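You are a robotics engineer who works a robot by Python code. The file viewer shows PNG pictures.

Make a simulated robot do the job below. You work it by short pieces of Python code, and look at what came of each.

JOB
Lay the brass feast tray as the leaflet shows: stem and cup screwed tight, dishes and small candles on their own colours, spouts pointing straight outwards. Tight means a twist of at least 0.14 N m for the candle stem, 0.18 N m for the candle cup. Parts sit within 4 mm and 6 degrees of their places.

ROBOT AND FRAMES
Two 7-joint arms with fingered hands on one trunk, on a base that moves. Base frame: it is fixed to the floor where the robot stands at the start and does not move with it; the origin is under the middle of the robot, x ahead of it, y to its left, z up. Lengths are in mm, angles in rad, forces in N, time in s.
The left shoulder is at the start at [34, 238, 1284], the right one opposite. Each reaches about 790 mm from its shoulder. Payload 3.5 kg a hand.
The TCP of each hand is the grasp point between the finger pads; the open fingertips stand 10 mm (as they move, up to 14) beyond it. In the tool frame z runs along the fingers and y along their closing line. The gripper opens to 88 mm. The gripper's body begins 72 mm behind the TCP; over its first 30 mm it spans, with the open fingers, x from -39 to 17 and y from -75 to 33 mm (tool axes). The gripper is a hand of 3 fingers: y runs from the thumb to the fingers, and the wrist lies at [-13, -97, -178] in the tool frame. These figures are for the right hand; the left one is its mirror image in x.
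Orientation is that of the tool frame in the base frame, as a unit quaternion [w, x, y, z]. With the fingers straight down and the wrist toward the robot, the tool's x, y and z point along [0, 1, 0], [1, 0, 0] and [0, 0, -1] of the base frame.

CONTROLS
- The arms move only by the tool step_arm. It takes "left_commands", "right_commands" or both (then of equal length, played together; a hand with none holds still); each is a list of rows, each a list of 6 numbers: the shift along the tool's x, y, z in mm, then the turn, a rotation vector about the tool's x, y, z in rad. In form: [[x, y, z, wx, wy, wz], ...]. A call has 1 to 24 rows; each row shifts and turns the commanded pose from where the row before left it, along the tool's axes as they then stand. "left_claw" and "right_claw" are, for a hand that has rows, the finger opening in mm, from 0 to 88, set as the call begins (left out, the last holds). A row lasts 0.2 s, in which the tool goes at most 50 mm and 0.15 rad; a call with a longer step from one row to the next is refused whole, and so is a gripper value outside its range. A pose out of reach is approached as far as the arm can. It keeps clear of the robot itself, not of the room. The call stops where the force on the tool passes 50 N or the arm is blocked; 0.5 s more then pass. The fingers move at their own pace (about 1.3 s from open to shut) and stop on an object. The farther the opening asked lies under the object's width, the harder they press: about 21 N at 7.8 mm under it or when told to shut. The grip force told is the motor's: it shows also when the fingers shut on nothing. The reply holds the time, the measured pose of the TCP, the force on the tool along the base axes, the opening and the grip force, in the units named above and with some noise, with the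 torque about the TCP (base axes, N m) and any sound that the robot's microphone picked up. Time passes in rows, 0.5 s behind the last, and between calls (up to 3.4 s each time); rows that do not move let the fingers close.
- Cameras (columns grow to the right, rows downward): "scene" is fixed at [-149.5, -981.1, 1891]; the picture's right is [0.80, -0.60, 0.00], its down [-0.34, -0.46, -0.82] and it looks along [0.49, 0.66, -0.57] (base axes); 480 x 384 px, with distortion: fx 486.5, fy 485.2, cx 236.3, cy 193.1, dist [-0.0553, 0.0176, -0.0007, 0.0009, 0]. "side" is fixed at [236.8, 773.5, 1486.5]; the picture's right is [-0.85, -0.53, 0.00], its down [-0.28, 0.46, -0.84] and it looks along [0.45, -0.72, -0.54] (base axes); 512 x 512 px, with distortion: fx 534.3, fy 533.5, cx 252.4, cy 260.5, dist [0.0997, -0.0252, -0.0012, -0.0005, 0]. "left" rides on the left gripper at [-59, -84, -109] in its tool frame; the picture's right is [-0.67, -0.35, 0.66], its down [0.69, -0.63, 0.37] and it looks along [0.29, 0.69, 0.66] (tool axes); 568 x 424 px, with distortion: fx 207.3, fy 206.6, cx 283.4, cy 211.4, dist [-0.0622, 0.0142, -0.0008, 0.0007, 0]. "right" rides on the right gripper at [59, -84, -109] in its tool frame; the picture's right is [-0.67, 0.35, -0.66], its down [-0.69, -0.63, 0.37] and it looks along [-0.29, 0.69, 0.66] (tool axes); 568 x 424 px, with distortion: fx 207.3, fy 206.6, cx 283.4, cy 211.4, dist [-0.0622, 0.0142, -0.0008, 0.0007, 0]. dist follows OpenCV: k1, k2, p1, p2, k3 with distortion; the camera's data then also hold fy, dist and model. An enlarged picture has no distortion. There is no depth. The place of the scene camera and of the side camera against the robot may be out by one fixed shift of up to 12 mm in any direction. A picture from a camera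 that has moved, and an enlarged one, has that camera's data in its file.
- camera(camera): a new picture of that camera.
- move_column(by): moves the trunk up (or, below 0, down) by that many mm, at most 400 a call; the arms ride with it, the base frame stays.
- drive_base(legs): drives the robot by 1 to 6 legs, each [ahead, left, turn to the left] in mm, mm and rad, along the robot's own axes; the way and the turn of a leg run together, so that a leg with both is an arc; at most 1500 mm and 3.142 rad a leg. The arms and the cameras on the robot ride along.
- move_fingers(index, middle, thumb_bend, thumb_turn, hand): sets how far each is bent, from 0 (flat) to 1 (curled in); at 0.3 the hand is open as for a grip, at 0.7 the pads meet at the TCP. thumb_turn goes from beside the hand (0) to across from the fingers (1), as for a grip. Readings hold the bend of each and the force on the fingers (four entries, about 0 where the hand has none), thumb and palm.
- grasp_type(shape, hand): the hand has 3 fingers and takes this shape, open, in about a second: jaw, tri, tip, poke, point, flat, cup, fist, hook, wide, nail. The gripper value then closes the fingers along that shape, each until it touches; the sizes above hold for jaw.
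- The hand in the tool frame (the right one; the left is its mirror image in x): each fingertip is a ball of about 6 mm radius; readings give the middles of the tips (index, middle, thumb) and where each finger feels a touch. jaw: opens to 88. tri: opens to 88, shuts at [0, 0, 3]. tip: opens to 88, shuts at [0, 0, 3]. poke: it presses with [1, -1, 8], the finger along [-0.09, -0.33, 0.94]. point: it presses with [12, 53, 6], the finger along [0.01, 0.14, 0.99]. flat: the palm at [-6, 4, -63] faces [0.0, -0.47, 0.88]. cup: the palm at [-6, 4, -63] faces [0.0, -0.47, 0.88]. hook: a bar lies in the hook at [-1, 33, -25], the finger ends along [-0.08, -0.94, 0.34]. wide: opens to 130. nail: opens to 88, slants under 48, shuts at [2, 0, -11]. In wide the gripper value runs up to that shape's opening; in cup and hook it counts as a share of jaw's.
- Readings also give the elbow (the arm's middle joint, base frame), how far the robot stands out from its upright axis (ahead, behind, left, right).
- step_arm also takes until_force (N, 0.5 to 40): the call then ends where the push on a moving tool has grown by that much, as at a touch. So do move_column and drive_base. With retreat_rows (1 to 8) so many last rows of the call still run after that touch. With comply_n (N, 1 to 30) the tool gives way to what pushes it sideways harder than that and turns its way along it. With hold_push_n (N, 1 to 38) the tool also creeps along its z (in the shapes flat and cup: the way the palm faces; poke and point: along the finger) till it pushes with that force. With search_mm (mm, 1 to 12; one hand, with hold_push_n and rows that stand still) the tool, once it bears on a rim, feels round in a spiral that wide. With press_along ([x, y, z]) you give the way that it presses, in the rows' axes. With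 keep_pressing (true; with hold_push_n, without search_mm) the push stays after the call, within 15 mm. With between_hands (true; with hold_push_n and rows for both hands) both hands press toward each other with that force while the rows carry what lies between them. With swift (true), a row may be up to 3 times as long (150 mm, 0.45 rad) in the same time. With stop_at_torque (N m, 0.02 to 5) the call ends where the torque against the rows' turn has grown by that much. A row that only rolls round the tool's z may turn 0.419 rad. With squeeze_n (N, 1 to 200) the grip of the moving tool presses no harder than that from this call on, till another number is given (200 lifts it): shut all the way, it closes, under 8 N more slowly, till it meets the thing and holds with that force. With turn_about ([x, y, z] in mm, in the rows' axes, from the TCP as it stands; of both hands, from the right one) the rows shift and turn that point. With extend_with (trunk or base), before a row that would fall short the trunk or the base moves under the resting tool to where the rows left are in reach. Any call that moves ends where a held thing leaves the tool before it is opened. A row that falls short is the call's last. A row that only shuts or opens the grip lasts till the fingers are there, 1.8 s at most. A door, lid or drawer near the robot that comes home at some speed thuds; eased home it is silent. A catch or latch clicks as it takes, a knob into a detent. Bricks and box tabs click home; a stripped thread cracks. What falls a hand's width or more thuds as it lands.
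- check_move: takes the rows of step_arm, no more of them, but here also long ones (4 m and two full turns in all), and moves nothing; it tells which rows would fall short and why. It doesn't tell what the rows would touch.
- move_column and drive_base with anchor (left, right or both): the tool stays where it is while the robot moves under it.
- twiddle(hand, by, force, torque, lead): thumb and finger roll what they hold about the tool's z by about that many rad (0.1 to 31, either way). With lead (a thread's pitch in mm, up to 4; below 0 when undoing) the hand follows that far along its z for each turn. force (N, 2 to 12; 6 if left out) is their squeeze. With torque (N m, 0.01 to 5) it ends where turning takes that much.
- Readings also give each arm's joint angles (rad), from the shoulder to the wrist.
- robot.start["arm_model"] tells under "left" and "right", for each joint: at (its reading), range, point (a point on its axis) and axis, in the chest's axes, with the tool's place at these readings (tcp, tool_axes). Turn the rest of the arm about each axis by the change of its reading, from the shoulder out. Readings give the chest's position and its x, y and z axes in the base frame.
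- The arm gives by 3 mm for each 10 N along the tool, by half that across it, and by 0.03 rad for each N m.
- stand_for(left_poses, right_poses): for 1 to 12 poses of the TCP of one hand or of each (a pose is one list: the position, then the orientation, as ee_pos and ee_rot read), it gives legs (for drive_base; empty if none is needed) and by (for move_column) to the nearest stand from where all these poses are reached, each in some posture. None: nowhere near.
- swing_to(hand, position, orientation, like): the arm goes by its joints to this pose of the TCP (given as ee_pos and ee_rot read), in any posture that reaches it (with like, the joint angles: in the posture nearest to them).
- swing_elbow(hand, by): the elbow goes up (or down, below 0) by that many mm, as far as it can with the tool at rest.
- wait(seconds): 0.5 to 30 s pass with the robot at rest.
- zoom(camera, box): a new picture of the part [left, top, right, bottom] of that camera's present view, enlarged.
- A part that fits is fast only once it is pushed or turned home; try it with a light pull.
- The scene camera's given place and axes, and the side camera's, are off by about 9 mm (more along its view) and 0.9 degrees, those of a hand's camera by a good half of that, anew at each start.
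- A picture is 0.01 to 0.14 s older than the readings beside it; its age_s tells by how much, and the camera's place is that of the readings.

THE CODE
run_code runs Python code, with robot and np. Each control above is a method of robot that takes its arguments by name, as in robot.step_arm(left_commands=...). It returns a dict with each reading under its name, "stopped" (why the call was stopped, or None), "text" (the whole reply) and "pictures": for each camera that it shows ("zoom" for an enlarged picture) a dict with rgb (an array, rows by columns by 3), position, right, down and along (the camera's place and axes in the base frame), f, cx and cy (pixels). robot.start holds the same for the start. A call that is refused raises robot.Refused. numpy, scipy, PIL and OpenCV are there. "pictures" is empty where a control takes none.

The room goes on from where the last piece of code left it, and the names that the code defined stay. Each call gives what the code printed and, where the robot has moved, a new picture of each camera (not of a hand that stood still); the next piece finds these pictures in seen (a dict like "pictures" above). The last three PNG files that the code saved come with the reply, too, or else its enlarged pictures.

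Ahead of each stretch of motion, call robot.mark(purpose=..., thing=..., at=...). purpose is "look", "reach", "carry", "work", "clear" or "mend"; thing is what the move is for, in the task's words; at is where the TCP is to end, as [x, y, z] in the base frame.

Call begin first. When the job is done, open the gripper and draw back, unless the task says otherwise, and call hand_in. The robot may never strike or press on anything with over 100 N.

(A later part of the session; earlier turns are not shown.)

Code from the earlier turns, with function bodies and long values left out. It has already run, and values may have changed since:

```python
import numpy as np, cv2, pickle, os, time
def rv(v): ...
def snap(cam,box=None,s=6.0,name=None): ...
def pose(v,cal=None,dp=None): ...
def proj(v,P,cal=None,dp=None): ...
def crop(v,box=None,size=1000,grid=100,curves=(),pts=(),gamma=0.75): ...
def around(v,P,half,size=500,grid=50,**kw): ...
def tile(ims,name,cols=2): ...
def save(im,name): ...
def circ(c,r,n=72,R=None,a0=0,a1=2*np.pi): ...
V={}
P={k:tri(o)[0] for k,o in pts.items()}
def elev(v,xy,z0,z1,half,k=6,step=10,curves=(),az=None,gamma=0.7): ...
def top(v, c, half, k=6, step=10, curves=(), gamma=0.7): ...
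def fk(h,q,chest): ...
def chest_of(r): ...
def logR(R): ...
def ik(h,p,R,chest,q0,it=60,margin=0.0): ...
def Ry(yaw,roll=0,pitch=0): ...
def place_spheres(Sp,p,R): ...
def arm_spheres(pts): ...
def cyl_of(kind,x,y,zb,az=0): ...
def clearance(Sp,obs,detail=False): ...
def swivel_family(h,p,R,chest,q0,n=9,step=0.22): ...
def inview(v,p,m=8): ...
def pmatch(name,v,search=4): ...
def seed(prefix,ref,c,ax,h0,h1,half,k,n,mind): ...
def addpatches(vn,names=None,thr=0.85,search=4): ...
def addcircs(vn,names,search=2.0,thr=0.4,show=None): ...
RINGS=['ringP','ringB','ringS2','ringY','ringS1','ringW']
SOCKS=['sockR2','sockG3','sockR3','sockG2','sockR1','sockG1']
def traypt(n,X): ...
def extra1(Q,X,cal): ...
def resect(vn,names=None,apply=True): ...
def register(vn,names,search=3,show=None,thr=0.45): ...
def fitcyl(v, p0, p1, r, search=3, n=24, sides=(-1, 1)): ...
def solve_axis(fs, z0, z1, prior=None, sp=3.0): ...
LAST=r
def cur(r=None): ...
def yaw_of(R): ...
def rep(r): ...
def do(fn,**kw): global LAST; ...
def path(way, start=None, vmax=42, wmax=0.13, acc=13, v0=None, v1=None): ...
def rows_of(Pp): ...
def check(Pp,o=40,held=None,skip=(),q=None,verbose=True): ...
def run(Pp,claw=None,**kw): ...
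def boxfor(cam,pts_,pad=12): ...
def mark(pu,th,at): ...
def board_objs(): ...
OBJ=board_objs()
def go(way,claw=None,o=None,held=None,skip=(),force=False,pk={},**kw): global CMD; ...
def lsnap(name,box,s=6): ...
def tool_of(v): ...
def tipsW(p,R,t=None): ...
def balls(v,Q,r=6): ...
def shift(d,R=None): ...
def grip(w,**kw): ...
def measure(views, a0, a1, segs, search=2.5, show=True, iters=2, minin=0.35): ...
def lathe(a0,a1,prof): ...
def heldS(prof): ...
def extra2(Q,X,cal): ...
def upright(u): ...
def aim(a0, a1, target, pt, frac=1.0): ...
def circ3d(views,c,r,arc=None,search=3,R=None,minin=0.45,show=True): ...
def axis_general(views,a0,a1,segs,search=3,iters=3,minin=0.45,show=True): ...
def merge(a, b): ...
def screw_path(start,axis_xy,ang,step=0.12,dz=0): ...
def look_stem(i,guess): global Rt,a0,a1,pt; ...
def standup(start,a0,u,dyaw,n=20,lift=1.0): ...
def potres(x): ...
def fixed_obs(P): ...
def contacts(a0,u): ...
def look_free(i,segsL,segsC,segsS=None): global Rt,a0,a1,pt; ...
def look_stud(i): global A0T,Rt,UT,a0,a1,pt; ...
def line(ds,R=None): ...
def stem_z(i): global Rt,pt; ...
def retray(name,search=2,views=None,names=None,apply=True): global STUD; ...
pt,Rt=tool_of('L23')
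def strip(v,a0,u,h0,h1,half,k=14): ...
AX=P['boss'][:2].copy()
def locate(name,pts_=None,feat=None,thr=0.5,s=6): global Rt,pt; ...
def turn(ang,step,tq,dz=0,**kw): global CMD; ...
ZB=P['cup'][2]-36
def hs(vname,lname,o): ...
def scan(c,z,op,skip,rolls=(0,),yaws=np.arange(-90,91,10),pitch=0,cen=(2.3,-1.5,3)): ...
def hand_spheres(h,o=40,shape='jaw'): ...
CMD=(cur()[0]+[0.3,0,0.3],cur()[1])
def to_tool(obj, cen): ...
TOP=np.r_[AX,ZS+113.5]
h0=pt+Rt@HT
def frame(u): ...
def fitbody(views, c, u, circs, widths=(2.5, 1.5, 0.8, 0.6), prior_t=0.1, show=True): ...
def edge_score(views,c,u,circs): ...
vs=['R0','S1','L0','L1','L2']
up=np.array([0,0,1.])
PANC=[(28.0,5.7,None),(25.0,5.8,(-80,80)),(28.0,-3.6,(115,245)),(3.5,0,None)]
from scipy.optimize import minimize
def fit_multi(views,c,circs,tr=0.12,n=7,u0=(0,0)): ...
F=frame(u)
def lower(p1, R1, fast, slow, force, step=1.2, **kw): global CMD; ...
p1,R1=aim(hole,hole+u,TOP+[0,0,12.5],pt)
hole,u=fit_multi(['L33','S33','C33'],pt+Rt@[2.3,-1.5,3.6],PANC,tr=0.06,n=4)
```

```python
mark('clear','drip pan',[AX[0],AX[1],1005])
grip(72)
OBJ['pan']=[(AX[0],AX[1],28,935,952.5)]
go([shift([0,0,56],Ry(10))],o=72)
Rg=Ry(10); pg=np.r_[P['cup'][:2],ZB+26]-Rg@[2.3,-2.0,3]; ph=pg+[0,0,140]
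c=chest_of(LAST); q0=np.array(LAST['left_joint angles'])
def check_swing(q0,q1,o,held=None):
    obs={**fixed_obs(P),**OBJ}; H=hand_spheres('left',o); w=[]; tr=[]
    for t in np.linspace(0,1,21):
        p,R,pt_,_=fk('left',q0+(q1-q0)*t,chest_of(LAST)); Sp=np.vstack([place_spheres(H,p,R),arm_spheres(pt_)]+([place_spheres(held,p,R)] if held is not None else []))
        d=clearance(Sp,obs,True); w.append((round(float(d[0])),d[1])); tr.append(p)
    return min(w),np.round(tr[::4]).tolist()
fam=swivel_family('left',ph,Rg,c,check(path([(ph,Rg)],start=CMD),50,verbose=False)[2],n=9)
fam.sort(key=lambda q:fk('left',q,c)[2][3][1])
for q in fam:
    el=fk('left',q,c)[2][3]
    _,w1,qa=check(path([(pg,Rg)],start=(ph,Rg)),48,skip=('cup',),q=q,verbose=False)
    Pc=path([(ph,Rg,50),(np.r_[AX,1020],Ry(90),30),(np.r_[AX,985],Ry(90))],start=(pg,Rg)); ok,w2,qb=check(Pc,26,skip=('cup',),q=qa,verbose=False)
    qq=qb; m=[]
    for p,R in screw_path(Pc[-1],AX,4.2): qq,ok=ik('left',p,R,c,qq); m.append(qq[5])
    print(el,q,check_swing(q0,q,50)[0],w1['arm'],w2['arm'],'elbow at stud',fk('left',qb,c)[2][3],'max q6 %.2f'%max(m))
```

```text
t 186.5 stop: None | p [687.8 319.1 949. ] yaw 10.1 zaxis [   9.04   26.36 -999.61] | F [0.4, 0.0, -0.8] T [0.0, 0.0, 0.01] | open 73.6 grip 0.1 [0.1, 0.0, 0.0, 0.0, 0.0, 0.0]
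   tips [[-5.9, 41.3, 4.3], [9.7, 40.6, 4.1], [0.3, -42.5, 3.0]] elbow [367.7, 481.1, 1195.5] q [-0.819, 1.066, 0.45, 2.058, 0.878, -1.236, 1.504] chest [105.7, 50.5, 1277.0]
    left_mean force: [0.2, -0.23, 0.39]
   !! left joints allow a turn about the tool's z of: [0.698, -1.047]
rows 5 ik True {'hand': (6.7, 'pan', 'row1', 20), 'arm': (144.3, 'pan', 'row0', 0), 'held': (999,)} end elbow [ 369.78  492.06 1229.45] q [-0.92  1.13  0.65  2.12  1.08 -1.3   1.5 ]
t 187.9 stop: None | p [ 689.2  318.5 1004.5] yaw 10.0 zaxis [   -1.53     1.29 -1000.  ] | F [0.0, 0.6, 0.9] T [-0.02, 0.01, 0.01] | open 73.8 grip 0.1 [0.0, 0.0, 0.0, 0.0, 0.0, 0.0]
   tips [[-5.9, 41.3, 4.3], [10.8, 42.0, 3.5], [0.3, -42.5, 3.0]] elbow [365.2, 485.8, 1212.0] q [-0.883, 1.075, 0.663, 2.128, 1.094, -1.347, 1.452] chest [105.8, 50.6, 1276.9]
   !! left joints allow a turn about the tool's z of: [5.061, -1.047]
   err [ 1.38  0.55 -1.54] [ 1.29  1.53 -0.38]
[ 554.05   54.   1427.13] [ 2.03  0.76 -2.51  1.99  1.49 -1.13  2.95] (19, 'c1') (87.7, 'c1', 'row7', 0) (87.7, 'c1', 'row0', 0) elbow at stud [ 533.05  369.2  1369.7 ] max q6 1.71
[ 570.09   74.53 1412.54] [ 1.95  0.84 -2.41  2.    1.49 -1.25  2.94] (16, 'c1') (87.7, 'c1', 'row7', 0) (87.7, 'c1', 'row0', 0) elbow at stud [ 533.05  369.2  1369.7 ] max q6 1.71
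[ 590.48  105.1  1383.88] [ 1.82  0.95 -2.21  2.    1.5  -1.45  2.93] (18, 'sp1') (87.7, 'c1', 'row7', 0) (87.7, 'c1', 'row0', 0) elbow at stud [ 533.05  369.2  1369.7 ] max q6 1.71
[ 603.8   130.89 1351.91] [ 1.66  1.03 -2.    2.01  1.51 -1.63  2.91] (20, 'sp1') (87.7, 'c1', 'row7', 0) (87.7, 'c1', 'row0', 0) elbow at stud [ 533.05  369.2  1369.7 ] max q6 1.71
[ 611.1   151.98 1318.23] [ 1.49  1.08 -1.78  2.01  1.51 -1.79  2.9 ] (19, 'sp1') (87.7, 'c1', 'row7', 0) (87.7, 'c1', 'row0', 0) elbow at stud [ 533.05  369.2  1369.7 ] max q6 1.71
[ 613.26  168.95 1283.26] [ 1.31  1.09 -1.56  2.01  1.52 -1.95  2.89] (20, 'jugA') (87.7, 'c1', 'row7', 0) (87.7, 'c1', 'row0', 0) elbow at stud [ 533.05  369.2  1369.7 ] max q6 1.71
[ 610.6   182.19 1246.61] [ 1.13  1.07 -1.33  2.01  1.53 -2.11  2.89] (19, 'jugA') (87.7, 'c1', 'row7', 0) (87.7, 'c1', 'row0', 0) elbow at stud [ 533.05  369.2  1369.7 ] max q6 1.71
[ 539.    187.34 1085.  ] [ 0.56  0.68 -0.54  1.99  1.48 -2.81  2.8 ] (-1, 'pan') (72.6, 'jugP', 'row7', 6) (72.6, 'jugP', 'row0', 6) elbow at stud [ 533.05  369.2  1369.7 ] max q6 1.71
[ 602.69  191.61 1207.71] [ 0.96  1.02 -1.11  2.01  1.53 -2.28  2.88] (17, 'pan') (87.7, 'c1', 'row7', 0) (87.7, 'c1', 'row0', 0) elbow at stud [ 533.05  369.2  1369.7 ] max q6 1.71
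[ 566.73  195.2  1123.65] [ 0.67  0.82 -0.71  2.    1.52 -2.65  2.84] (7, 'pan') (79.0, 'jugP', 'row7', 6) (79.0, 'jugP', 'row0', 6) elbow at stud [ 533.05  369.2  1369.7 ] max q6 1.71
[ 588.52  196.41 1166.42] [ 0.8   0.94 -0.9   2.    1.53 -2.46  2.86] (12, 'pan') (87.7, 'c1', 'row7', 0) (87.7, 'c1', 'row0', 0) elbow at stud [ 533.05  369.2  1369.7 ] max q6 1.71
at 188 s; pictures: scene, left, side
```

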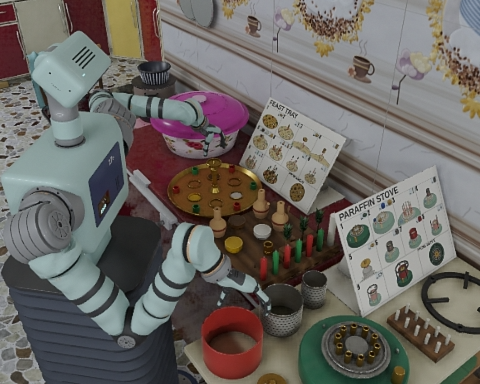

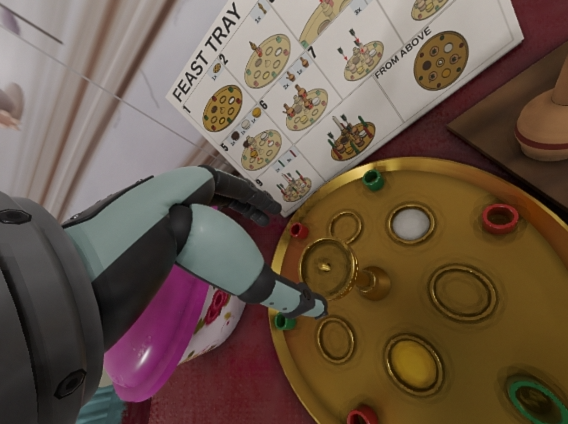

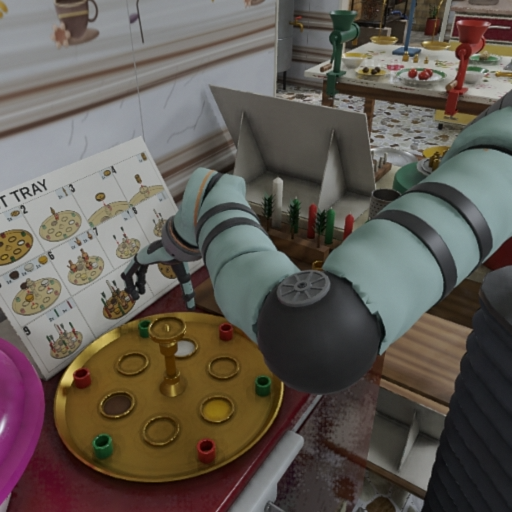

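```python
ph=pg+[0,0,150]
fam=swivel_family('left',ph,Rg,c,np.array([0.3,0.1,-0.3,2.0,0.6,-2.5,1.9]),n=5)
fam.sort(key=lambda q:fk('left',q,c)[2][3][1])
for q in fam:
    el=fk('left',q,c)[2][3]
    _,w1,qa=check(path([(pg,Rg)],start=(ph,Rg)),48,skip=('cup',),q=q,verbose=False)
    Pc=path([(ph,Rg,50),(np.r_[AX,1020],Ry(80),30),(np.r_[AX,985],Ry(80))],start=(pg,Rg)); ok,w2,qb=check(Pc,26,skip=('cup',),q=qa,verbose=False)
    qq=qb; m=[]
    for p,R in screw_path(Pc[-1],AX,4.2): qq,ok2=ik('left',p,R,c,qq); m.append(qq[5])
    print(el,q,check_swing(q0,q,72),w1['arm'][:2],w2['arm'][:2],ok,'at stud',fk('left',qb,c)[2][3],qb,'max q6 %.2f'%max(m))
```

```text
[ 321.84   26.74 1024.44] [ 0.46 -0.35  0.27  1.99 -0.16 -2.1   1.17] ((-12, 'jugA'), [[687.0, 320.0, 1008.0], [703.0, 320.0, 976.0], [707.0, 270.0, 936.0], [702.0, 170.0, 916.0], [678.0, 43.0, 938.0], [629.0, -81.0, 1009.0]]) (87.7, 'c1') (75.2, 'jugP') True at stud [ 435.39  124.22 1013.01] [ 0.47  0.09  1.16  1.98 -0.16 -2.18  1.46] max q6 -2.08
[ 344.71   49.02 1013.78] [ 0.43 -0.23  0.17  1.99  0.02 -2.24  1.35] ((-11, 'jugA'), [[687.0, 320.0, 1008.0], [697.0, 317.0, 971.0], [699.0, 263.0, 930.0], [693.0, 164.0, 912.0], [673.0, 39.0, 937.0], [629.0, -81.0, 1009.0]]) (87.7, 'c1') (79.2, 'jugP') True at stud [ 430.18  149.56 1005.52] [ 0.39  0.13  1.08  1.97 -0.01 -2.31  1.61] max q6 -2.00
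[ 367.91   69.94 1007.91] [ 0.41 -0.12  0.08  1.99  0.21 -2.38  1.53] ((-10, 'jugA'), [[687.0, 320.0, 1008.0], [692.0, 313.0, 967.0], [692.0, 256.0, 926.0], [686.0, 157.0, 910.0], [668.0, 36.0, 936.0], [629.0, -81.0, 1009.0]]) (80.4, 'jugP') (80.4, 'jugP') True at stud [ 425.96  175.36 1000.91] [ 0.31  0.18  1.    1.97  0.16 -2.45  1.78] max q6 -1.81
[ 390.72   89.14 1006.23] [ 0.41 -0.01  0.01  1.99  0.4  -2.51  1.72] ((-7, 'jugA'), [[687.0, 320.0, 1008.0], [687.0, 308.0, 964.0], [685.0, 249.0, 924.0], [678.0, 151.0, 909.0], [662.0, 33.0, 937.0], [629.0, -81.0, 1009.0]]) (66.8, 'jugP') (66.8, 'jugP') True at stud [422.8  200.57 999.14] [ 0.24  0.23  0.93  1.97  0.35 -2.58  1.96] max q6 -1.61
[ 412.72  106.51 1008.06] [ 0.41  0.09 -0.06  1.99  0.6  -2.64  1.92] ((-4, 'jugA'), [[687.0, 320.0, 1008.0], [683.0, 304.0, 961.0], [677.0, 242.0, 922.0], [671.0, 144.0, 909.0], [657.0, 30.0, 937.0], [629.0, -81.0, 1009.0]]) (57.4, 'jugP') (57.4, 'jugP') True at stud [420.75 223.23 999.78] [ 0.18  0.29  0.86  1.96  0.54 -2.71  2.14] max q6 -1.43
[ 433.67  122.05 1012.8 ] [ 0.42  0.18 -0.13  1.99  0.81 -2.75  2.12] ((-6, 'pan'), [[687.0, 320.0, 1008.0], [678.0, 299.0, 959.0], [670.0, 234.0, 920.0], [662.0, 138.0, 910.0], [651.0, 28.0, 938.0], [629.0, -81.0, 1009.0]]) (55.4, 'jugP') (55.4, 'jugP') True at stud [420.74 223.34 999.79] [ 0.18  0.29  0.86  1.96  0.54 -2.72  2.14] max q6 -1.43
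[ 439.34  126.11 1014.58] [ 0.42  0.21 -0.15  1.99  0.87 -2.79  2.18] ((-7, 'pan'), [[687.0, 320.0, 1008.0], [677.0, 297.0, 959.0], [668.0, 232.0, 920.0], [660.0, 137.0, 910.0], [649.0, 27.0, 939.0], [628.0, -80.0, 1009.0]]) (56.2, 'jugP') (56.2, 'jugP') True at stud [420.74 223.34 999.79] [ 0.18  0.29  0.86  1.96  0.54 -2.72  2.14] max q6 -1.43
[ 443.45  128.96 1016.  ] [ 0.42  0.23 -0.16  1.99  0.91 -2.81  2.22] ((-7, 'pan'), [[687.0, 320.0, 1008.0], [676.0, 296.0, 958.0], [666.0, 231.0, 920.0], [658.0, 135.0, 910.0], [648.0, 27.0, 939.0], [629.0, -81.0, 1009.0]]) (57.1, 'jugP') (57.1, 'jugP') True at stud [420.75 223.23 999.78] [ 0.18  0.29  0.86  1.96  0.54 -2.71  2.14] max q6 -1.43
at 188 s; pictures: none, as the robot has not moved
```

```python
mark('reach','candle cup',pg)
do('swing_elbow',hand='left',by=-185)
go([(pg+[0,0,150],Rg,(60,40)),(pg+[0,0,28],Rg)],claw=50)
locate('L34',feat=['cup','dW','dB','dY','jugA','jugB','jugP']+RINGS+SOCKS); print('cup in tool',(P['cup']-pt)@Rt)
save(around('L34',pt+[0,0,-10],65,size=520,grid=0,curves=balls('L34',tipsW(pt,Rt))+[circ(P['cup'],15)]),'a')
```

```text
t 189.2 stop: None | p [ 688.8  318.4 1004.5] yaw 10.0 zaxis [   1.04    4.35 -999.99] | F [0.2, 0.7, 0.5] T [0.0, -0.01, 0.02] | open 73.8 grip 0.1 [0.1, 0.0, 0.0, 0.1, 0.2, 0.0]
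   tips [[-5.9, 41.3, 4.3], [10.8, 42.0, 3.5], [-1.8, -42.9, 3.4]] elbow [348.5, 361.6, 1030.0] q [-0.291, 0.476, 0.901, 2.159, 1.084, -1.976, 1.004] chest [106.3, 50.2, 1276.5]
rows 16 ik True {'hand': (15.5, 'cup', 'row16', 20), 'arm': (70.1, 'jugP', 'row16', 7), 'held': (999,)} end elbow [415.19 169.11 996.38] q [ 0.26  0.25 -0.27  1.77  0.41 -2.12  1.92]
t 193.5 stop: None | p [629.9 -79.2 885.1] yaw 10.1 zaxis [   2.32    5.89 -999.98] | F [0.0, 0.1, 0.0] T [0.05, 0.03, -0.01] | open 50.0 grip 0.1 [0.1, 0.1, 0.0, 0.1, 0.1, 0.1]
   tips [[-4.9, 30.8, 2.9], [9.8, 31.1, 2.4], [-0.3, -32.0, 2.5]] elbow [414.4, 168.8, 995.8] q [0.253, 0.248, -0.269, 1.782, 0.405, -2.121, 1.92] chest [105.5, 48.1, 1276.9]
   !! left joints allow a turn about the tool's z of: [5.76, -0.873]
   err [ 1.35  1.36 -1.85] [ 5.89 -2.33  1.15]
L34 n,med,max,dp: 14 0.12 0.5 [-0.85  0.76  0.81] [ 0.53 -0.92 -0.59] ['cup', 'dB', 'dY', 'ringS2', 'ringY', 'ringS1', 'ringW', 'sockR1']
   tool [629.47 -79.33 885.91] z [   3.16    5.11 -999.98] read-tool [ 0.43  0.13 -0.81] cmd-tool [-0.92 -1.23  1.04]
cup in tool [ 1.16 -3.2  19.95]
at 194 s; pictures: scene, left, side, a.png
```

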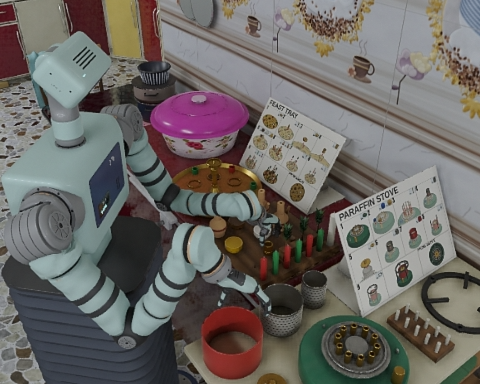

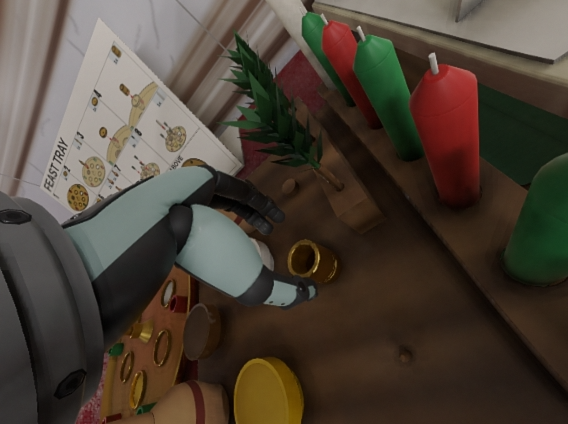

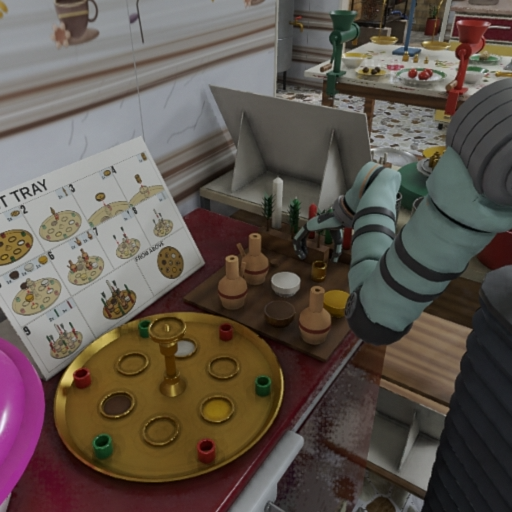

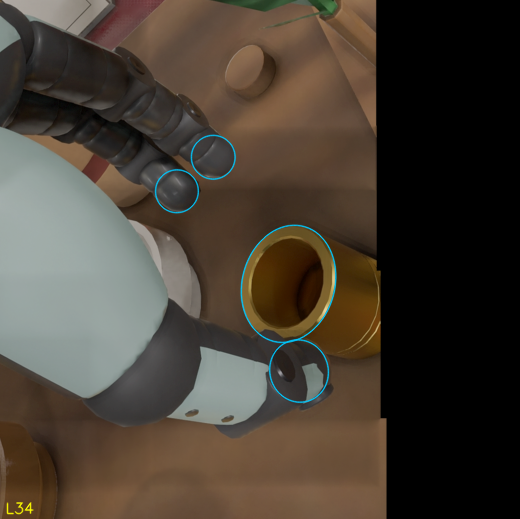

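```python
r=go([shift(to_tool(np.r_[P['cup'][:2],855.5],[2.2,-1.8,2.8]),Rg)],o=50,skip=('cup',),until_force=5)
if r and not r['stopped']: grip(0,squeeze_n=15)
OBJ.pop('cup'); CT=np.array([2.2,-2.0,2.8+25.5]); HS=heldS([(-6,14,15)])+[2.2,-2,0,0]
R2=Ry(75); ph=TOP+[0,0,5]-R2@CT
if 20<LAST['left_opening']<32:
    mark('carry','candle cup',ph-[0,0,12])
    go([(np.r_[CMD[0][:2],1010],CMD[1],(70,60)),(ph+[0,0,28],R2,(60,20)),(ph,R2)],o=26,held=HS)
    locate('L35'); snap('side',[125,275,210,360],name='S35'); snap('scene',[175,120,255,184],name='C35')
    CUPC=[(15.1,36,None),(11.45,36,None),(15.1,0.3,(110,250))]
    b0=pt+Rt@CT
    tile([around(v,b0+[0,0,10],45,size=520,grid=0,curves=[circ(b0+[0,0,h],r_) for r_,h,_ in CUPC]+[circ(TOP,3)]) for v in('L35','S35','C35')],'a',3)
```

```text
rows 3 ik True {'hand': (19.0, 'sp1', 'row3', 21), 'arm': (62.6, 'jugP', 'row3', 7), 'held': (999,)} end elbow [417.03 175.24 997.42] q [ 0.25  0.27 -0.32  1.7   0.37 -2.01  1.94]
t 195.1 stop: None | p [627.9 -81.9 856.3] yaw 10.1 zaxis [   2.32    5.89 -999.98] | F [-0.4, -0.3, 0.0] T [-0.01, 0.02, -0.01] | open 50.0 grip 0.1 [0.0, 0.0, 0.0, 0.0, 0.1, 0.0]
   tips [[-4.9, 30.8, 2.9], [9.8, 31.1, 2.4], [-0.3, -32.0, 2.5]] elbow [414.0, 175.6, 998.4] q [0.243, 0.267, -0.314, 1.707, 0.36, -2.014, 1.932] chest [105.5, 48.0, 1276.9]
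   !! left joints allow a turn about the tool's z of: [5.76, -1.222]
   err [ 0.49 -0.16 -3.04] [ 5.89 -2.33  1.15]
t 196.9 stop: None | p [627.6 -82.  856.4] yaw 10.1 zaxis [   2.32    5.89 -999.98] | F [-0.1, 0.0, 0.5] T [0.0, 0.02, -0.01] | open 22.7 grip 10.7 [6.1, 4.3, 0.0, 0.1, 10.2, 0.0]
   tips [[-4.3, 14.4, 2.9], [8.9, 16.9, 3.1], [-0.2, -18.8, 1.9]] elbow [414.0, 175.6, 998.4] q [0.243, 0.267, -0.314, 1.709, 0.36, -2.014, 1.932] chest [105.3, 48.0, 1276.9]
    left_mean force: [-0.01, -0.02, 0.01]
    left_touch: [[-3.4, 11.1, 2.6], [7.1, 13.0, 2.8], [-0.5, -14.5, 1.9]]
   !! left joints allow a turn about the tool's z of: [5.76, -1.222]
rows 17 ik True {'hand': (19.0, 'sp1', 'row2', 22), 'arm': (63.3, 'jugP', 'row0', 7), 'held': (3.3, 'stem', 'row17', 3)} end elbow [418.64 222.81 999.62] q [ 0.17  0.28  0.89  1.99  0.49 -2.61  1.98]
t 200.8 stop: None | p [689.6 324.2 986.5] yaw 75.2 zaxis [   -0.26    -1.98 -1000.  ] | F [-0.4, 0.3, -1.6] T [-0.01, -0.02, -0.01] | open 20.5 grip 15.2 [8.4, 6.2, 0.0, 0.0, 14.2, 0.0]
   tips [[-4.3, 14.4, 2.9], [8.9, 16.9, 3.1], [-0.1, -18.6, 3.0]] elbow [422.6, 206.9, 996.4] q [0.218, 0.243, 0.935, 1.998, 0.367, -2.531, 1.848] chest [107.5, 48.6, 1276.6]
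    left_touch: [[-3.6, 11.6, 2.4], [8.1, 12.9, 3.1], [-0.1, -14.7, 3.1]]
   !! left joints allow a turn about the tool's z of: [6.109, -1.745]
   err [ 0.28  1.23 -2.74] [-1.98  0.26  3.17]
L35 n,med,max,dp: 9 0.21 0.5 [-0.1  -0.52  1.25] [ 0.61 -0.72 -1.16] ['ringP', 'ringB', 'ringY', 'ringS1', 'ringW', 'sockR2', 'sockG3', 'sockR3', 'sockG1']
   tool [690.07 324.22 988.03] z [    1.03    -0.7  -1000.  ] read-tool [-0.47 -0.02 -1.53] cmd-tool [-0.74 -1.25  1.2 ]
at 201 s; pictures: scene, left, side, a.png
```

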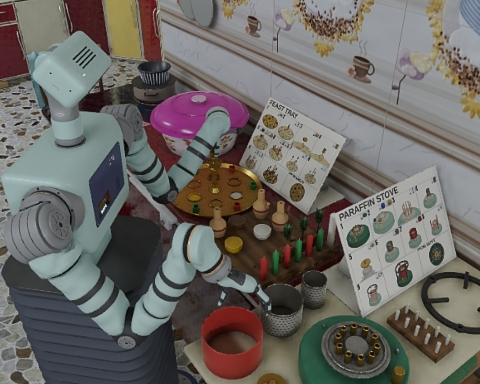

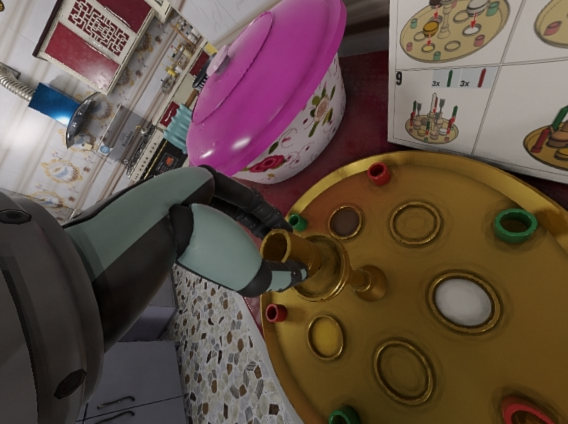

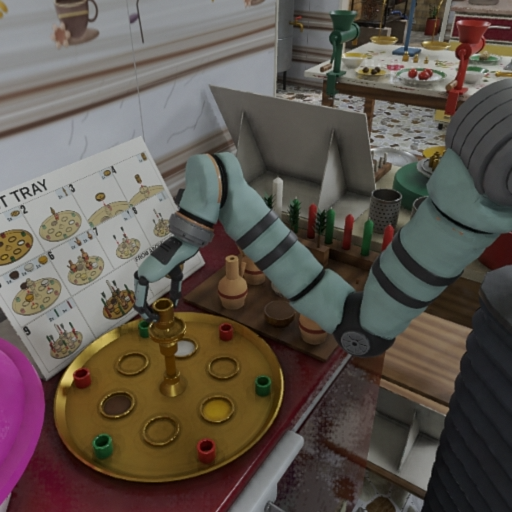

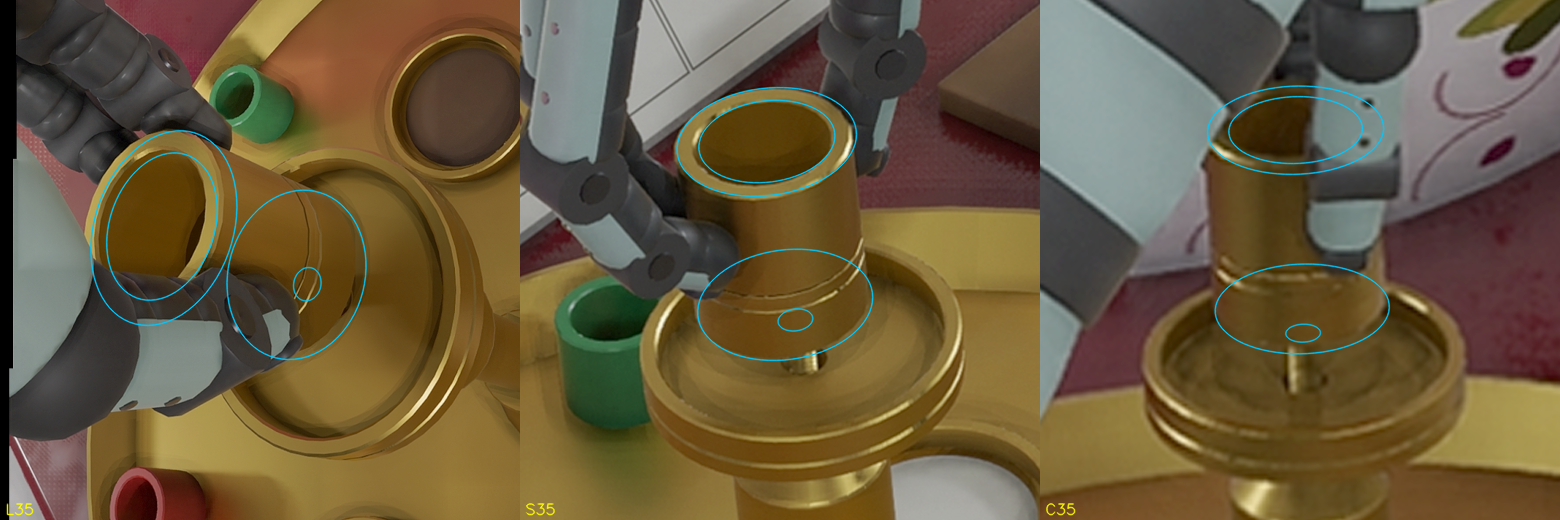

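```python
vs=['L35','S35','C35']
ct=circ3d(vs,b0+[0,0,36],[11.45,15.1],search=4,minin=0.3)
cb=circ3d(vs,ct-[0,0,24],[15.1],arc=(125,235),search=2.5,minin=0.4)
print(circ3d(['S1','C1','R0','L2'],P['cup']-[0,0,24],[15.1],arc=(125,235),search=2.5)-P['cup'])
a0,a1=axis_general(vs,ct-[0,0,36],ct,{'L35':[(3,32,15.05,(1,))],'S35':[(3,30,15.05,(1,)),(2,12,15.05)],'C35':[(3,30,15.05,(-1,)),(1,8,15.05)]},search=2)
print('top',ct,'bottom-stud',a0-TOP)
u=(a1-a0)/36
tile([around(v,b0+[0,0,15],35,size=520,grid=0,curves=[circ(a0+u*h,r_,R=frame(u)) for r_,h,_ in CUPC]+[circ(TOP,3)]) for v in vs],'a',3)
```

```text
circ [np.float64(11.45), np.float64(15.1)] [686.93 324.2  996.3 ] [('L35', 0.03, 0.43), ('S35', 0.05, 0.72), ('C35', 0.38, 0.22)]
   circ [np.float64(15.1)] [686.88 324.14 971.61] [('L35', 0.06, 0.79), ('S35', 0.07, 0.9), ('C35', 0.74, 0.47)]
   circ [np.float64(15.1)] [626.41 -78.46 841.12] [('S1', 0.26, 1.0), ('C1', 0.43, 0.86), ('R0', 0.32, 0.84), ('L2', 0.33, 0.5)]
[  0.23   0.18 -24.83]
   L35 (3, 32, 15.05, (1,)) off [-0.   -0.03] dr -0.00 inl 1.00 
   S35 (3, 30, 15.05, (1,)) off [-0.26 -0.31] dr 0.00 inl 0.71 
   S35 (2, 12, 15.05) off [-0.12 -1.14] dr 0.01 inl 0.42 X
   C35 (3, 30, 15.05, (-1,)) off [0.34 0.44] dr -0.00 inl 0.75 
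   C35 (1, 8, 15.05) off [0.18 0.19] dr 0.04 inl 0.65 
   axis [687.22 323.52 960.31] [686.73 324.26 996.3 ] dir [-13.53  20.66 999.69]
top [686.93 324.2  996.3 ] bottom-stud [0.54 1.91 4.37]
at 201 s; pictures: a.png
```

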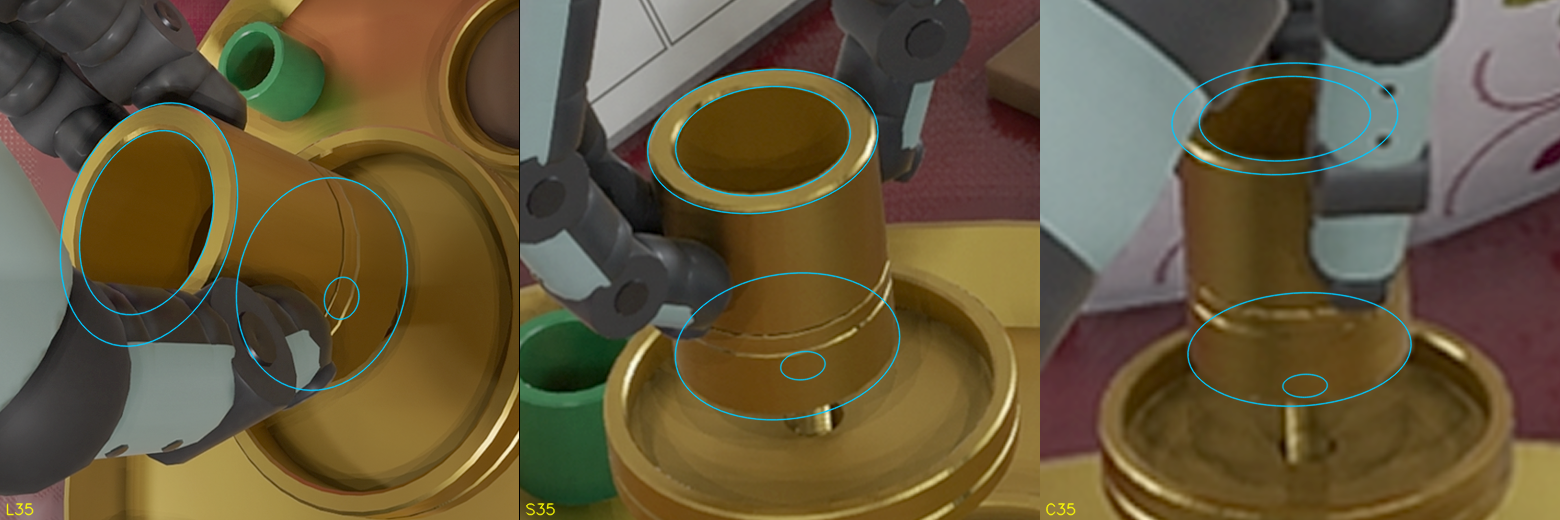

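```python
mark('carry','candle cup',CMD[0]+[-0.3,-2.2,-11])
r=lower(CMD[0]+[-0.3,-2.2,-2.2],CMD[1],0,13,3.5,step=1.0)
def cup_z(i,z=None):
    global ct
    locate('L%d'%i); snap('side',[125,280,210,365],name='S%d'%i); snap('scene',[175,120,255,184],name='C%d'%i); vs=['L%d'%i,'S%d'%i,'C%d'%i]
    ct=circ3d(vs,np.r_[AX,z or pt[2]+8.3],[11.45,15.1],search=2.5,minin=0.3); print('cup bottom over pan floor',ct[2]-36-946.5,'xy',ct[:2]-AX,'axis in tool',(ct-pt)@Rt)
    tile([around(v,ct-[0,0,20],40,size=450,grid=0,curves=[circ(ct+[0,0,h-36],r_) for r_,h,_ in CUPC]) for v in vs],'a',3)
cup_z(36)
```

```text
t 204.1 stop: stopped in row 14 (left hand): the force on the tool changed by as much as was asked; the commanded pose now lies on the row's line, as far along as the tool got | p [689.5 322.6 976.5] yaw 75.2 zaxis [    1.98    -0.26 -1000.  ] | F [-0.6, 1.0, 0.5] T [0.02, 0.01, -0.02] | open 20.4 grip 15.1 [9.0, 6.6, 0.0, 0.1, 13.9, 0.1]
   tips [[-4.3, 14.4, 2.9], [9.4, 16.0, 3.5], [-0.1, -18.6, 3.0]] elbow [414.0, 208.8, 996.8] q [0.195, 0.23, 0.916, 1.984, 0.351, -2.491, 1.857] chest [107.3, 48.7, 1276.6]
    left_touch: [[-3.7, 12.0, 2.8], [8.2, 13.0, 2.9], [0.1, -15.1, 3.0]]
   !! left joints allow a turn about the tool's z of: [6.109, -1.745]
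   !! stopped in row 14 (left hand): the force on the tool changed by as much as was asked; the commanded pose now lies on the row's line, as far along as the tool got
   err [0.48 1.83 2.46] [-0.26 -1.98  3.17]
L36 n,med,max,dp: 9 0.15 0.5 [-0.11 -0.48  0.41] [ 0.67  0.12 -0.8 ] ['ringP', 'ringB', 'ringY', 'ringS1', 'ringW', 'sockR2', 'sockG3', 'sockR3', 'sockG1']
   tool [689.64 321.92 976.65] z [    1.69     0.54 -1000.  ] read-tool [-0.14  0.68 -0.15] cmd-tool [-0.62 -1.15  2.59]
   circ [np.float64(11.45), np.float64(15.1)] [686.64 321.67 985.28] [('L36', 0.08, 0.61), ('S36', 0.1, 0.71), ('C36', 0.53, 0.31)]
cup bottom over pan floor 2.778546433451311 xy [-0.04  0.06] axis in tool [ 2.82 -1.01 -8.63]
at 204 s; pictures: scene, left, side, a.png
```

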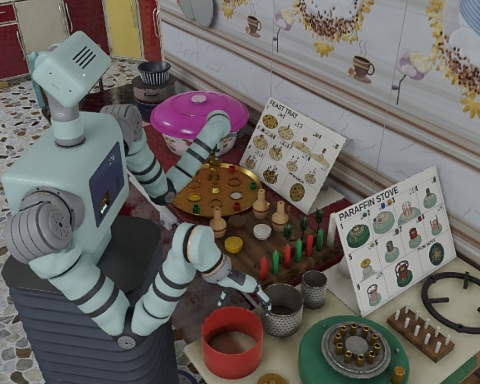

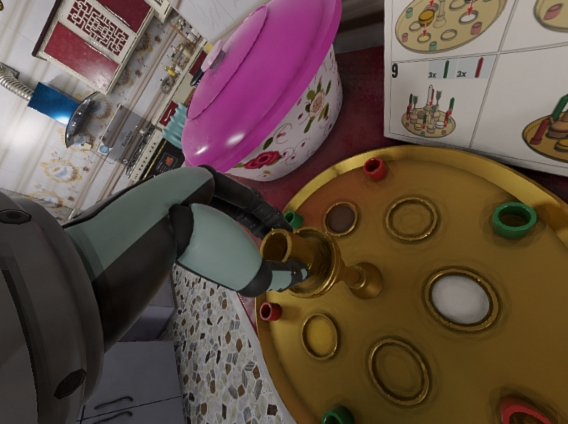

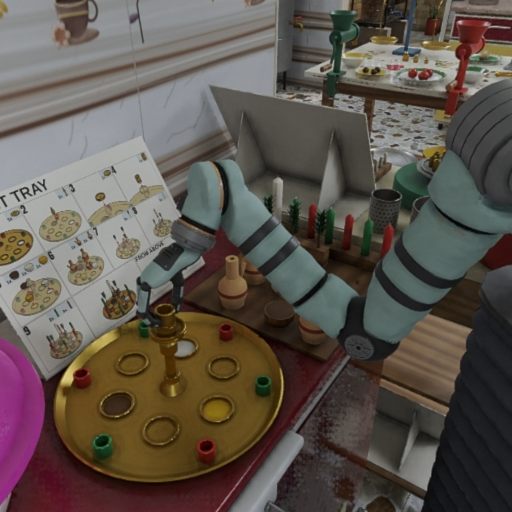

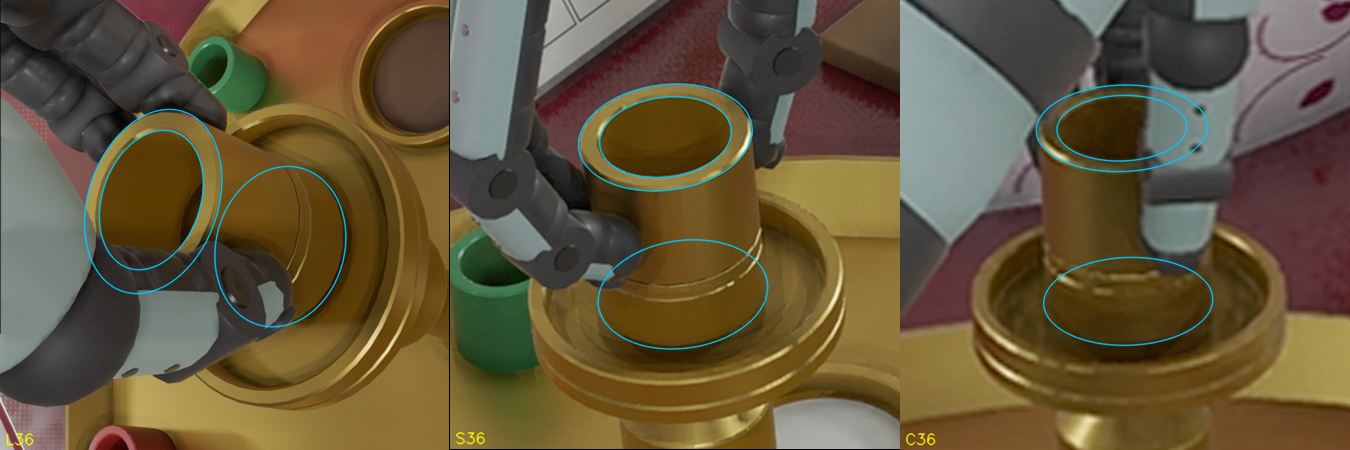

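```python
OBJ['cup']=cyl_of('cup',AX[0],AX[1],949)
def stroke(ang,step=0.148,tq=0.15,pitch=1.2):
    global CMD
    CMD=(pt.copy(),CMD[1]); Pp=screw_path(CMD,AX,ang,step=step,dz=-pitch*ang/6.283); y0=yaw_of(cur()[1])
    ok,w,_=check(Pp,26,skip=('stem','boss','pan','cup'))
    if not ok or min(a[0] for a in w.values())<15: print('NOT RUN'); return
    r=run(Pp,stop_at_torque=tq); d=np.radians((y0-yaw_of(cur()[1])+30)%360-30); print('turned',d)
    CMD=screw_path(CMD,AX,d,dz=-pitch*d/6.283)[-1] if r['stopped'] else Pp[-1]; return r
mark('work','candle cup',pt)
stroke(4.4); cup_z(37)
```

```text
rows 30 ik True {'hand': (118.2, 'pot', 'row27', 122), 'arm': (117.0, 'jugP', 'row0', 9), 'held': (999,)} end elbow [ 509.28  396.79 1188.74] q [-0.09  1.27  0.12  1.23  2.86 -2.85 -1.37]
t 207.4 stop: None | p [686.2 318.3 975.7] yaw -50.8 zaxis [   3.9    -4.98 -999.98] | F [-1.5, -3.1, -1.8] T [-0.04, 0.02, 0.06] | open 20.4 grip 14.9 [9.1, 5.3, 0.0, 0.0, 13.9, 0.0]
   tips [[-4.3, 14.4, 2.9], [9.4, 16.0, 3.5], [-2.3, -18.6, 3.5]] elbow [356.9, 420.6, 1076.5] q [-0.454, 0.675, 0.908, 1.789, 1.796, -1.691, -0.195] chest [107.0, 49.1, 1276.1]
    left_touch: [[-3.9, 12.1, 3.0], [8.7, 12.0, 3.7], [-0.7, -15.3, 3.0]]
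   !! left joints allow a turn about the tool's z of: [4.014, -4.014]
t 210.9 stop: None | p [685.4 325.8 974.2] yaw -176.9 zaxis [   2.98   -5.58 -999.98] | F [-3.2, 2.5, -0.5] T [-0.01, 0.08, 0.03] | open 20.3 grip 15.0 [9.4, 6.5, 0.1, 0.0, 13.1, 0.0]
   tips [[-4.3, 14.4, 2.9], [8.7, 17.4, 4.2], [-0.1, -18.9, 3.1]] elbow [512.9, 400.8, 1227.1] q [-0.113, 1.408, -0.058, 1.237, 2.728, -2.461, -1.712] chest [106.6, 51.5, 1279.2]
    left_touch: [[-4.6, 12.1, 2.9], [9.2, 12.8, 2.8], [1.0, -15.3, 2.7]]
   !! left joints allow a turn about the tool's z of: [1.745, -2.443]
   err [-0.08  1.47 -1.61] [-5.58 -2.97  3.15]
turned 4.400016962180939
L37 n,med,max,dp: 8 0.21 0.5 [ 0.41 -0.22  1.37] [-0.09  0.28 -1.77] ['ringP', 'ringB', 'ringS2', 'ringY', 'ringW', 'sockG3', 'sockR3', 'sockR1']
   tool [685.91 325.08 976.54] z [   2.77   -5.51 -999.98] read-tool [-0.51  0.72 -2.34] cmd-tool [-0.44 -0.75 -0.73]
   circ [np.float64(11.45), np.float64(15.1)] [686.85 321.39 984.52] [('L37', 0.03, 0.61), ('S37', 0.04, 0.53), ('C37', 0.23, 0.52)]
cup bottom over pan floor 2.016464131188741 xy [ 0.17 -0.22] axis in tool [ 3.78 -0.76 -7.95]
at 211 s; pictures: scene, left, side, a.png
```

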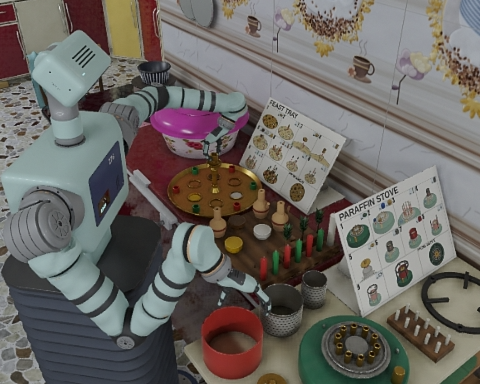

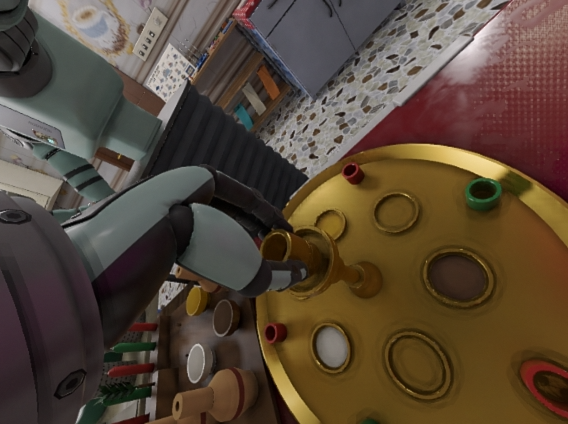

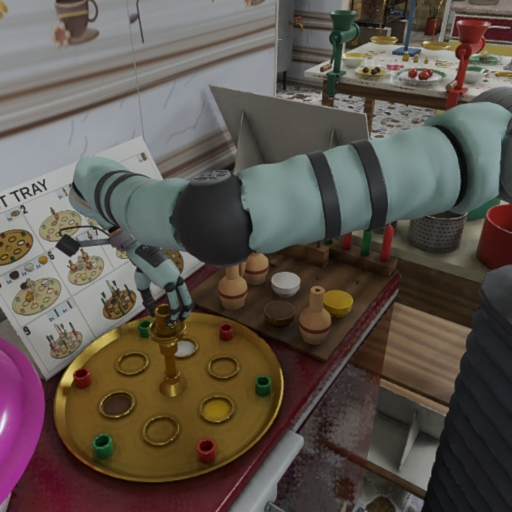

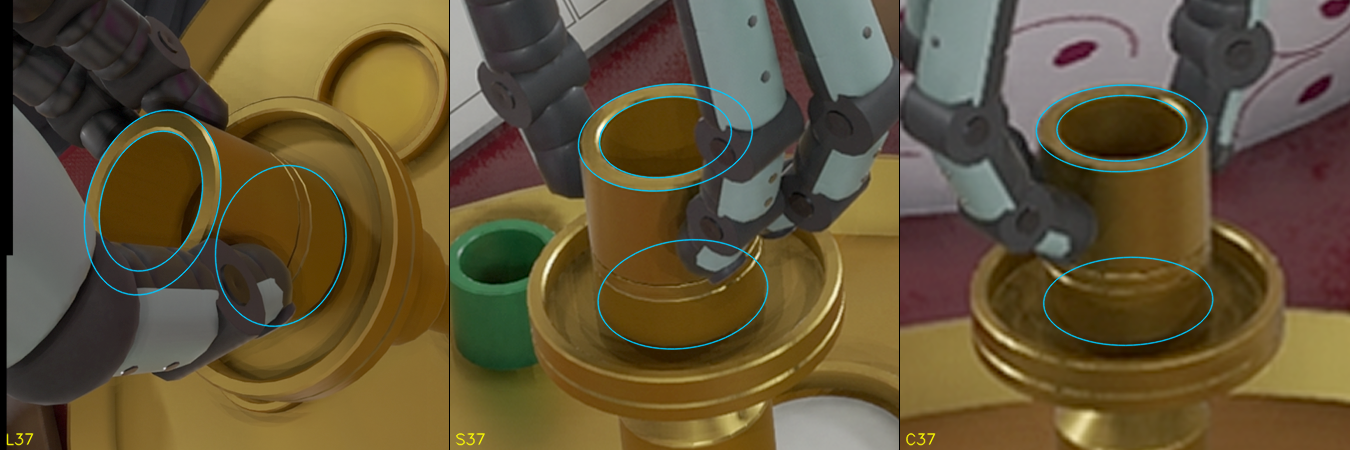

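```python
import inspect
retray('T38')
print(AX, CMD[0], yaw_of(CMD[1]), cur()[0], LAST['left_opening'])
print({k:v for k,v in LAST.items() if k.startswith('left')})
snap('side',[125,260,230,365],name='S38'); snap('scene',[165,100,265,204],name='C38')
tile([V['S38'].img if hasattr(V['S38'],'img') else None],'a',1) if False else None
print([a for a in dir(V['S38']) if not a.startswith('__')])
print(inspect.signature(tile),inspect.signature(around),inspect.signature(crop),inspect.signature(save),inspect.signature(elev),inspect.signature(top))
```

```text
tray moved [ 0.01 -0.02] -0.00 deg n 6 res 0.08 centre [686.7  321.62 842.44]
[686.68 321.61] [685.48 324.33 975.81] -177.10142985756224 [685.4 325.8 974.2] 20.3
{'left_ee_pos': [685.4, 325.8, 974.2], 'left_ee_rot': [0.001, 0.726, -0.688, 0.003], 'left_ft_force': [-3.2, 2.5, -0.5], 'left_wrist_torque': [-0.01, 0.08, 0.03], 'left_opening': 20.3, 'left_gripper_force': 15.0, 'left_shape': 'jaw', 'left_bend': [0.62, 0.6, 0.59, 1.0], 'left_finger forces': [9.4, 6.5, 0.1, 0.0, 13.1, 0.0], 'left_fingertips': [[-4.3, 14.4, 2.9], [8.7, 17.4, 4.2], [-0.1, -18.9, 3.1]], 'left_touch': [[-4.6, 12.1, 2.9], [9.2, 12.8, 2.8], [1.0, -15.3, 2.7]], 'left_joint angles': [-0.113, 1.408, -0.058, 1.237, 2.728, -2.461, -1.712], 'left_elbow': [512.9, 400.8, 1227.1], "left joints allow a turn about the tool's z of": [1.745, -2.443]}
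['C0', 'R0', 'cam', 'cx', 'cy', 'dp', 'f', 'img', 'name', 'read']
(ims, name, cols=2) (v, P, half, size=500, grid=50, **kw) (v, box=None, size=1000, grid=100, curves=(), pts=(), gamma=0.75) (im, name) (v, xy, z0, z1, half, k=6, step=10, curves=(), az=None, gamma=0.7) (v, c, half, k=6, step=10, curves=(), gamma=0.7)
at 211 s; pictures: 1080_zoom.png, 1081_zoom.png, 1082_zoom.png
```

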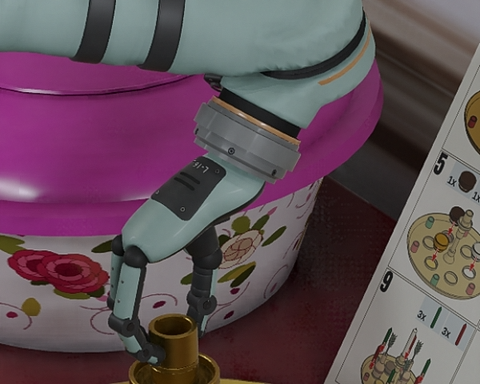

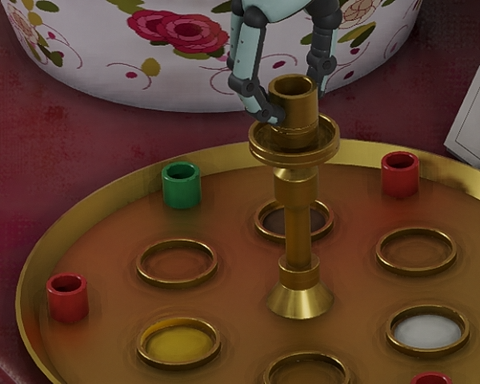

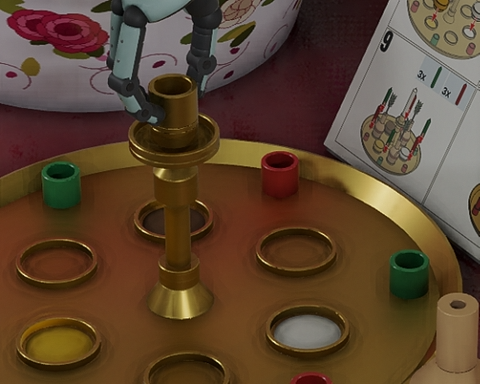

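```python
def unwind(to_yaw,op=52,dz=0,cen=(2.5,-1.5)):
    global CMD
    y0=yaw_of(CMD[1]); ang=np.radians((to_yaw-y0)%360); n=int(np.ceil(ang/0.40))
    rows=[[0,0,0,0,0,-ang/n] for _ in range(n)]
    cm=robot.check_move(left_commands=rows); print(cm['text'][:400])
    return rows,ang
rows,ang=unwind(75)
Pp=screw_path(CMD,AX,-ang,step=0.14)
ok,w,q=check(Pp,52,skip=('stem','boss','pan','cup'))
print(ok,q)
```

```text
every row is in reach
left fingertips at the last pose, as now bent (base frame): [[694.0, 337.0, 973.0], [681.0, 342.0, 973.0], [681.0, 305.0, 973.0]]
rows 32 ik False {'hand': (118.1, 'pot', 'row4', 120), 'arm': (147.4, 'pot', 'row9', 0), 'held': (999,)} end elbow [ 519.73  392.74 1353.35] q [-0.18  1.88 -0.52  1.94  1.63 -1.54  3.  ]
False [-0.18  1.88 -0.52  1.94  1.63 -1.54  3.  ]
at 211 s; pictures: scene, side
```

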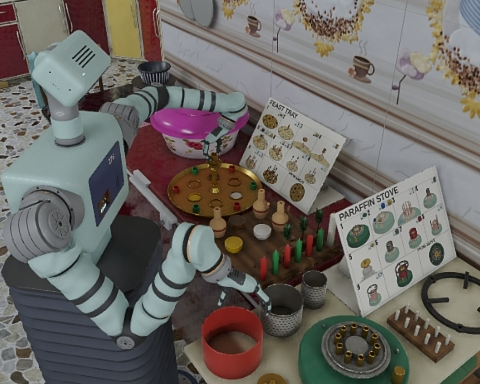

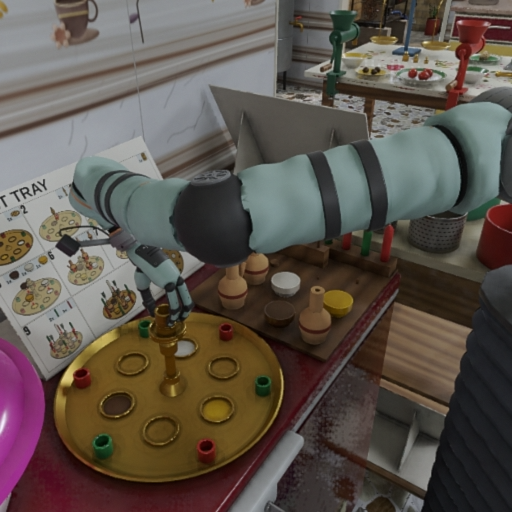

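```python
print([j['range'] for j in robot.start['arm_model']['left']['joints']] if 'joints' in robot.start['arm_model']['left'] else robot.start['arm_model']['left'].keys())
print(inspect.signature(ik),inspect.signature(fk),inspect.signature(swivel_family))
for yy in (-150,-120,-90,-60,-30,0,30,60,75):
    a=np.radians((yy-yaw_of(CMD[1]))%360)
    ok,w,q=check(screw_path(CMD,AX,-a,step=0.14),52,skip=('stem','boss','pan','cup'),verbose=False); print(yy,ok,q)
```

```text
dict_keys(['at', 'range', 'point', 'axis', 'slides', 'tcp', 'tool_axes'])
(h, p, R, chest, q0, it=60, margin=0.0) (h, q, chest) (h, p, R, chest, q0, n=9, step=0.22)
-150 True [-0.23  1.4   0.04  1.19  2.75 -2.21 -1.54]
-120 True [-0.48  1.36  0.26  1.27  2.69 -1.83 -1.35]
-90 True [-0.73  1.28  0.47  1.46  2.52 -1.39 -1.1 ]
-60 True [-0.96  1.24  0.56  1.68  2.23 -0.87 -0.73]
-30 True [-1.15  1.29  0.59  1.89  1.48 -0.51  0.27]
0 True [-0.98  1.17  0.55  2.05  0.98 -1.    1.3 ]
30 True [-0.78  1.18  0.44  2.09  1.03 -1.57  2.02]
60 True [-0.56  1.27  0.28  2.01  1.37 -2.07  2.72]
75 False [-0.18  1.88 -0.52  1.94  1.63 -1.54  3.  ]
at 211 s; pictures: none, as the robot has not moved
```

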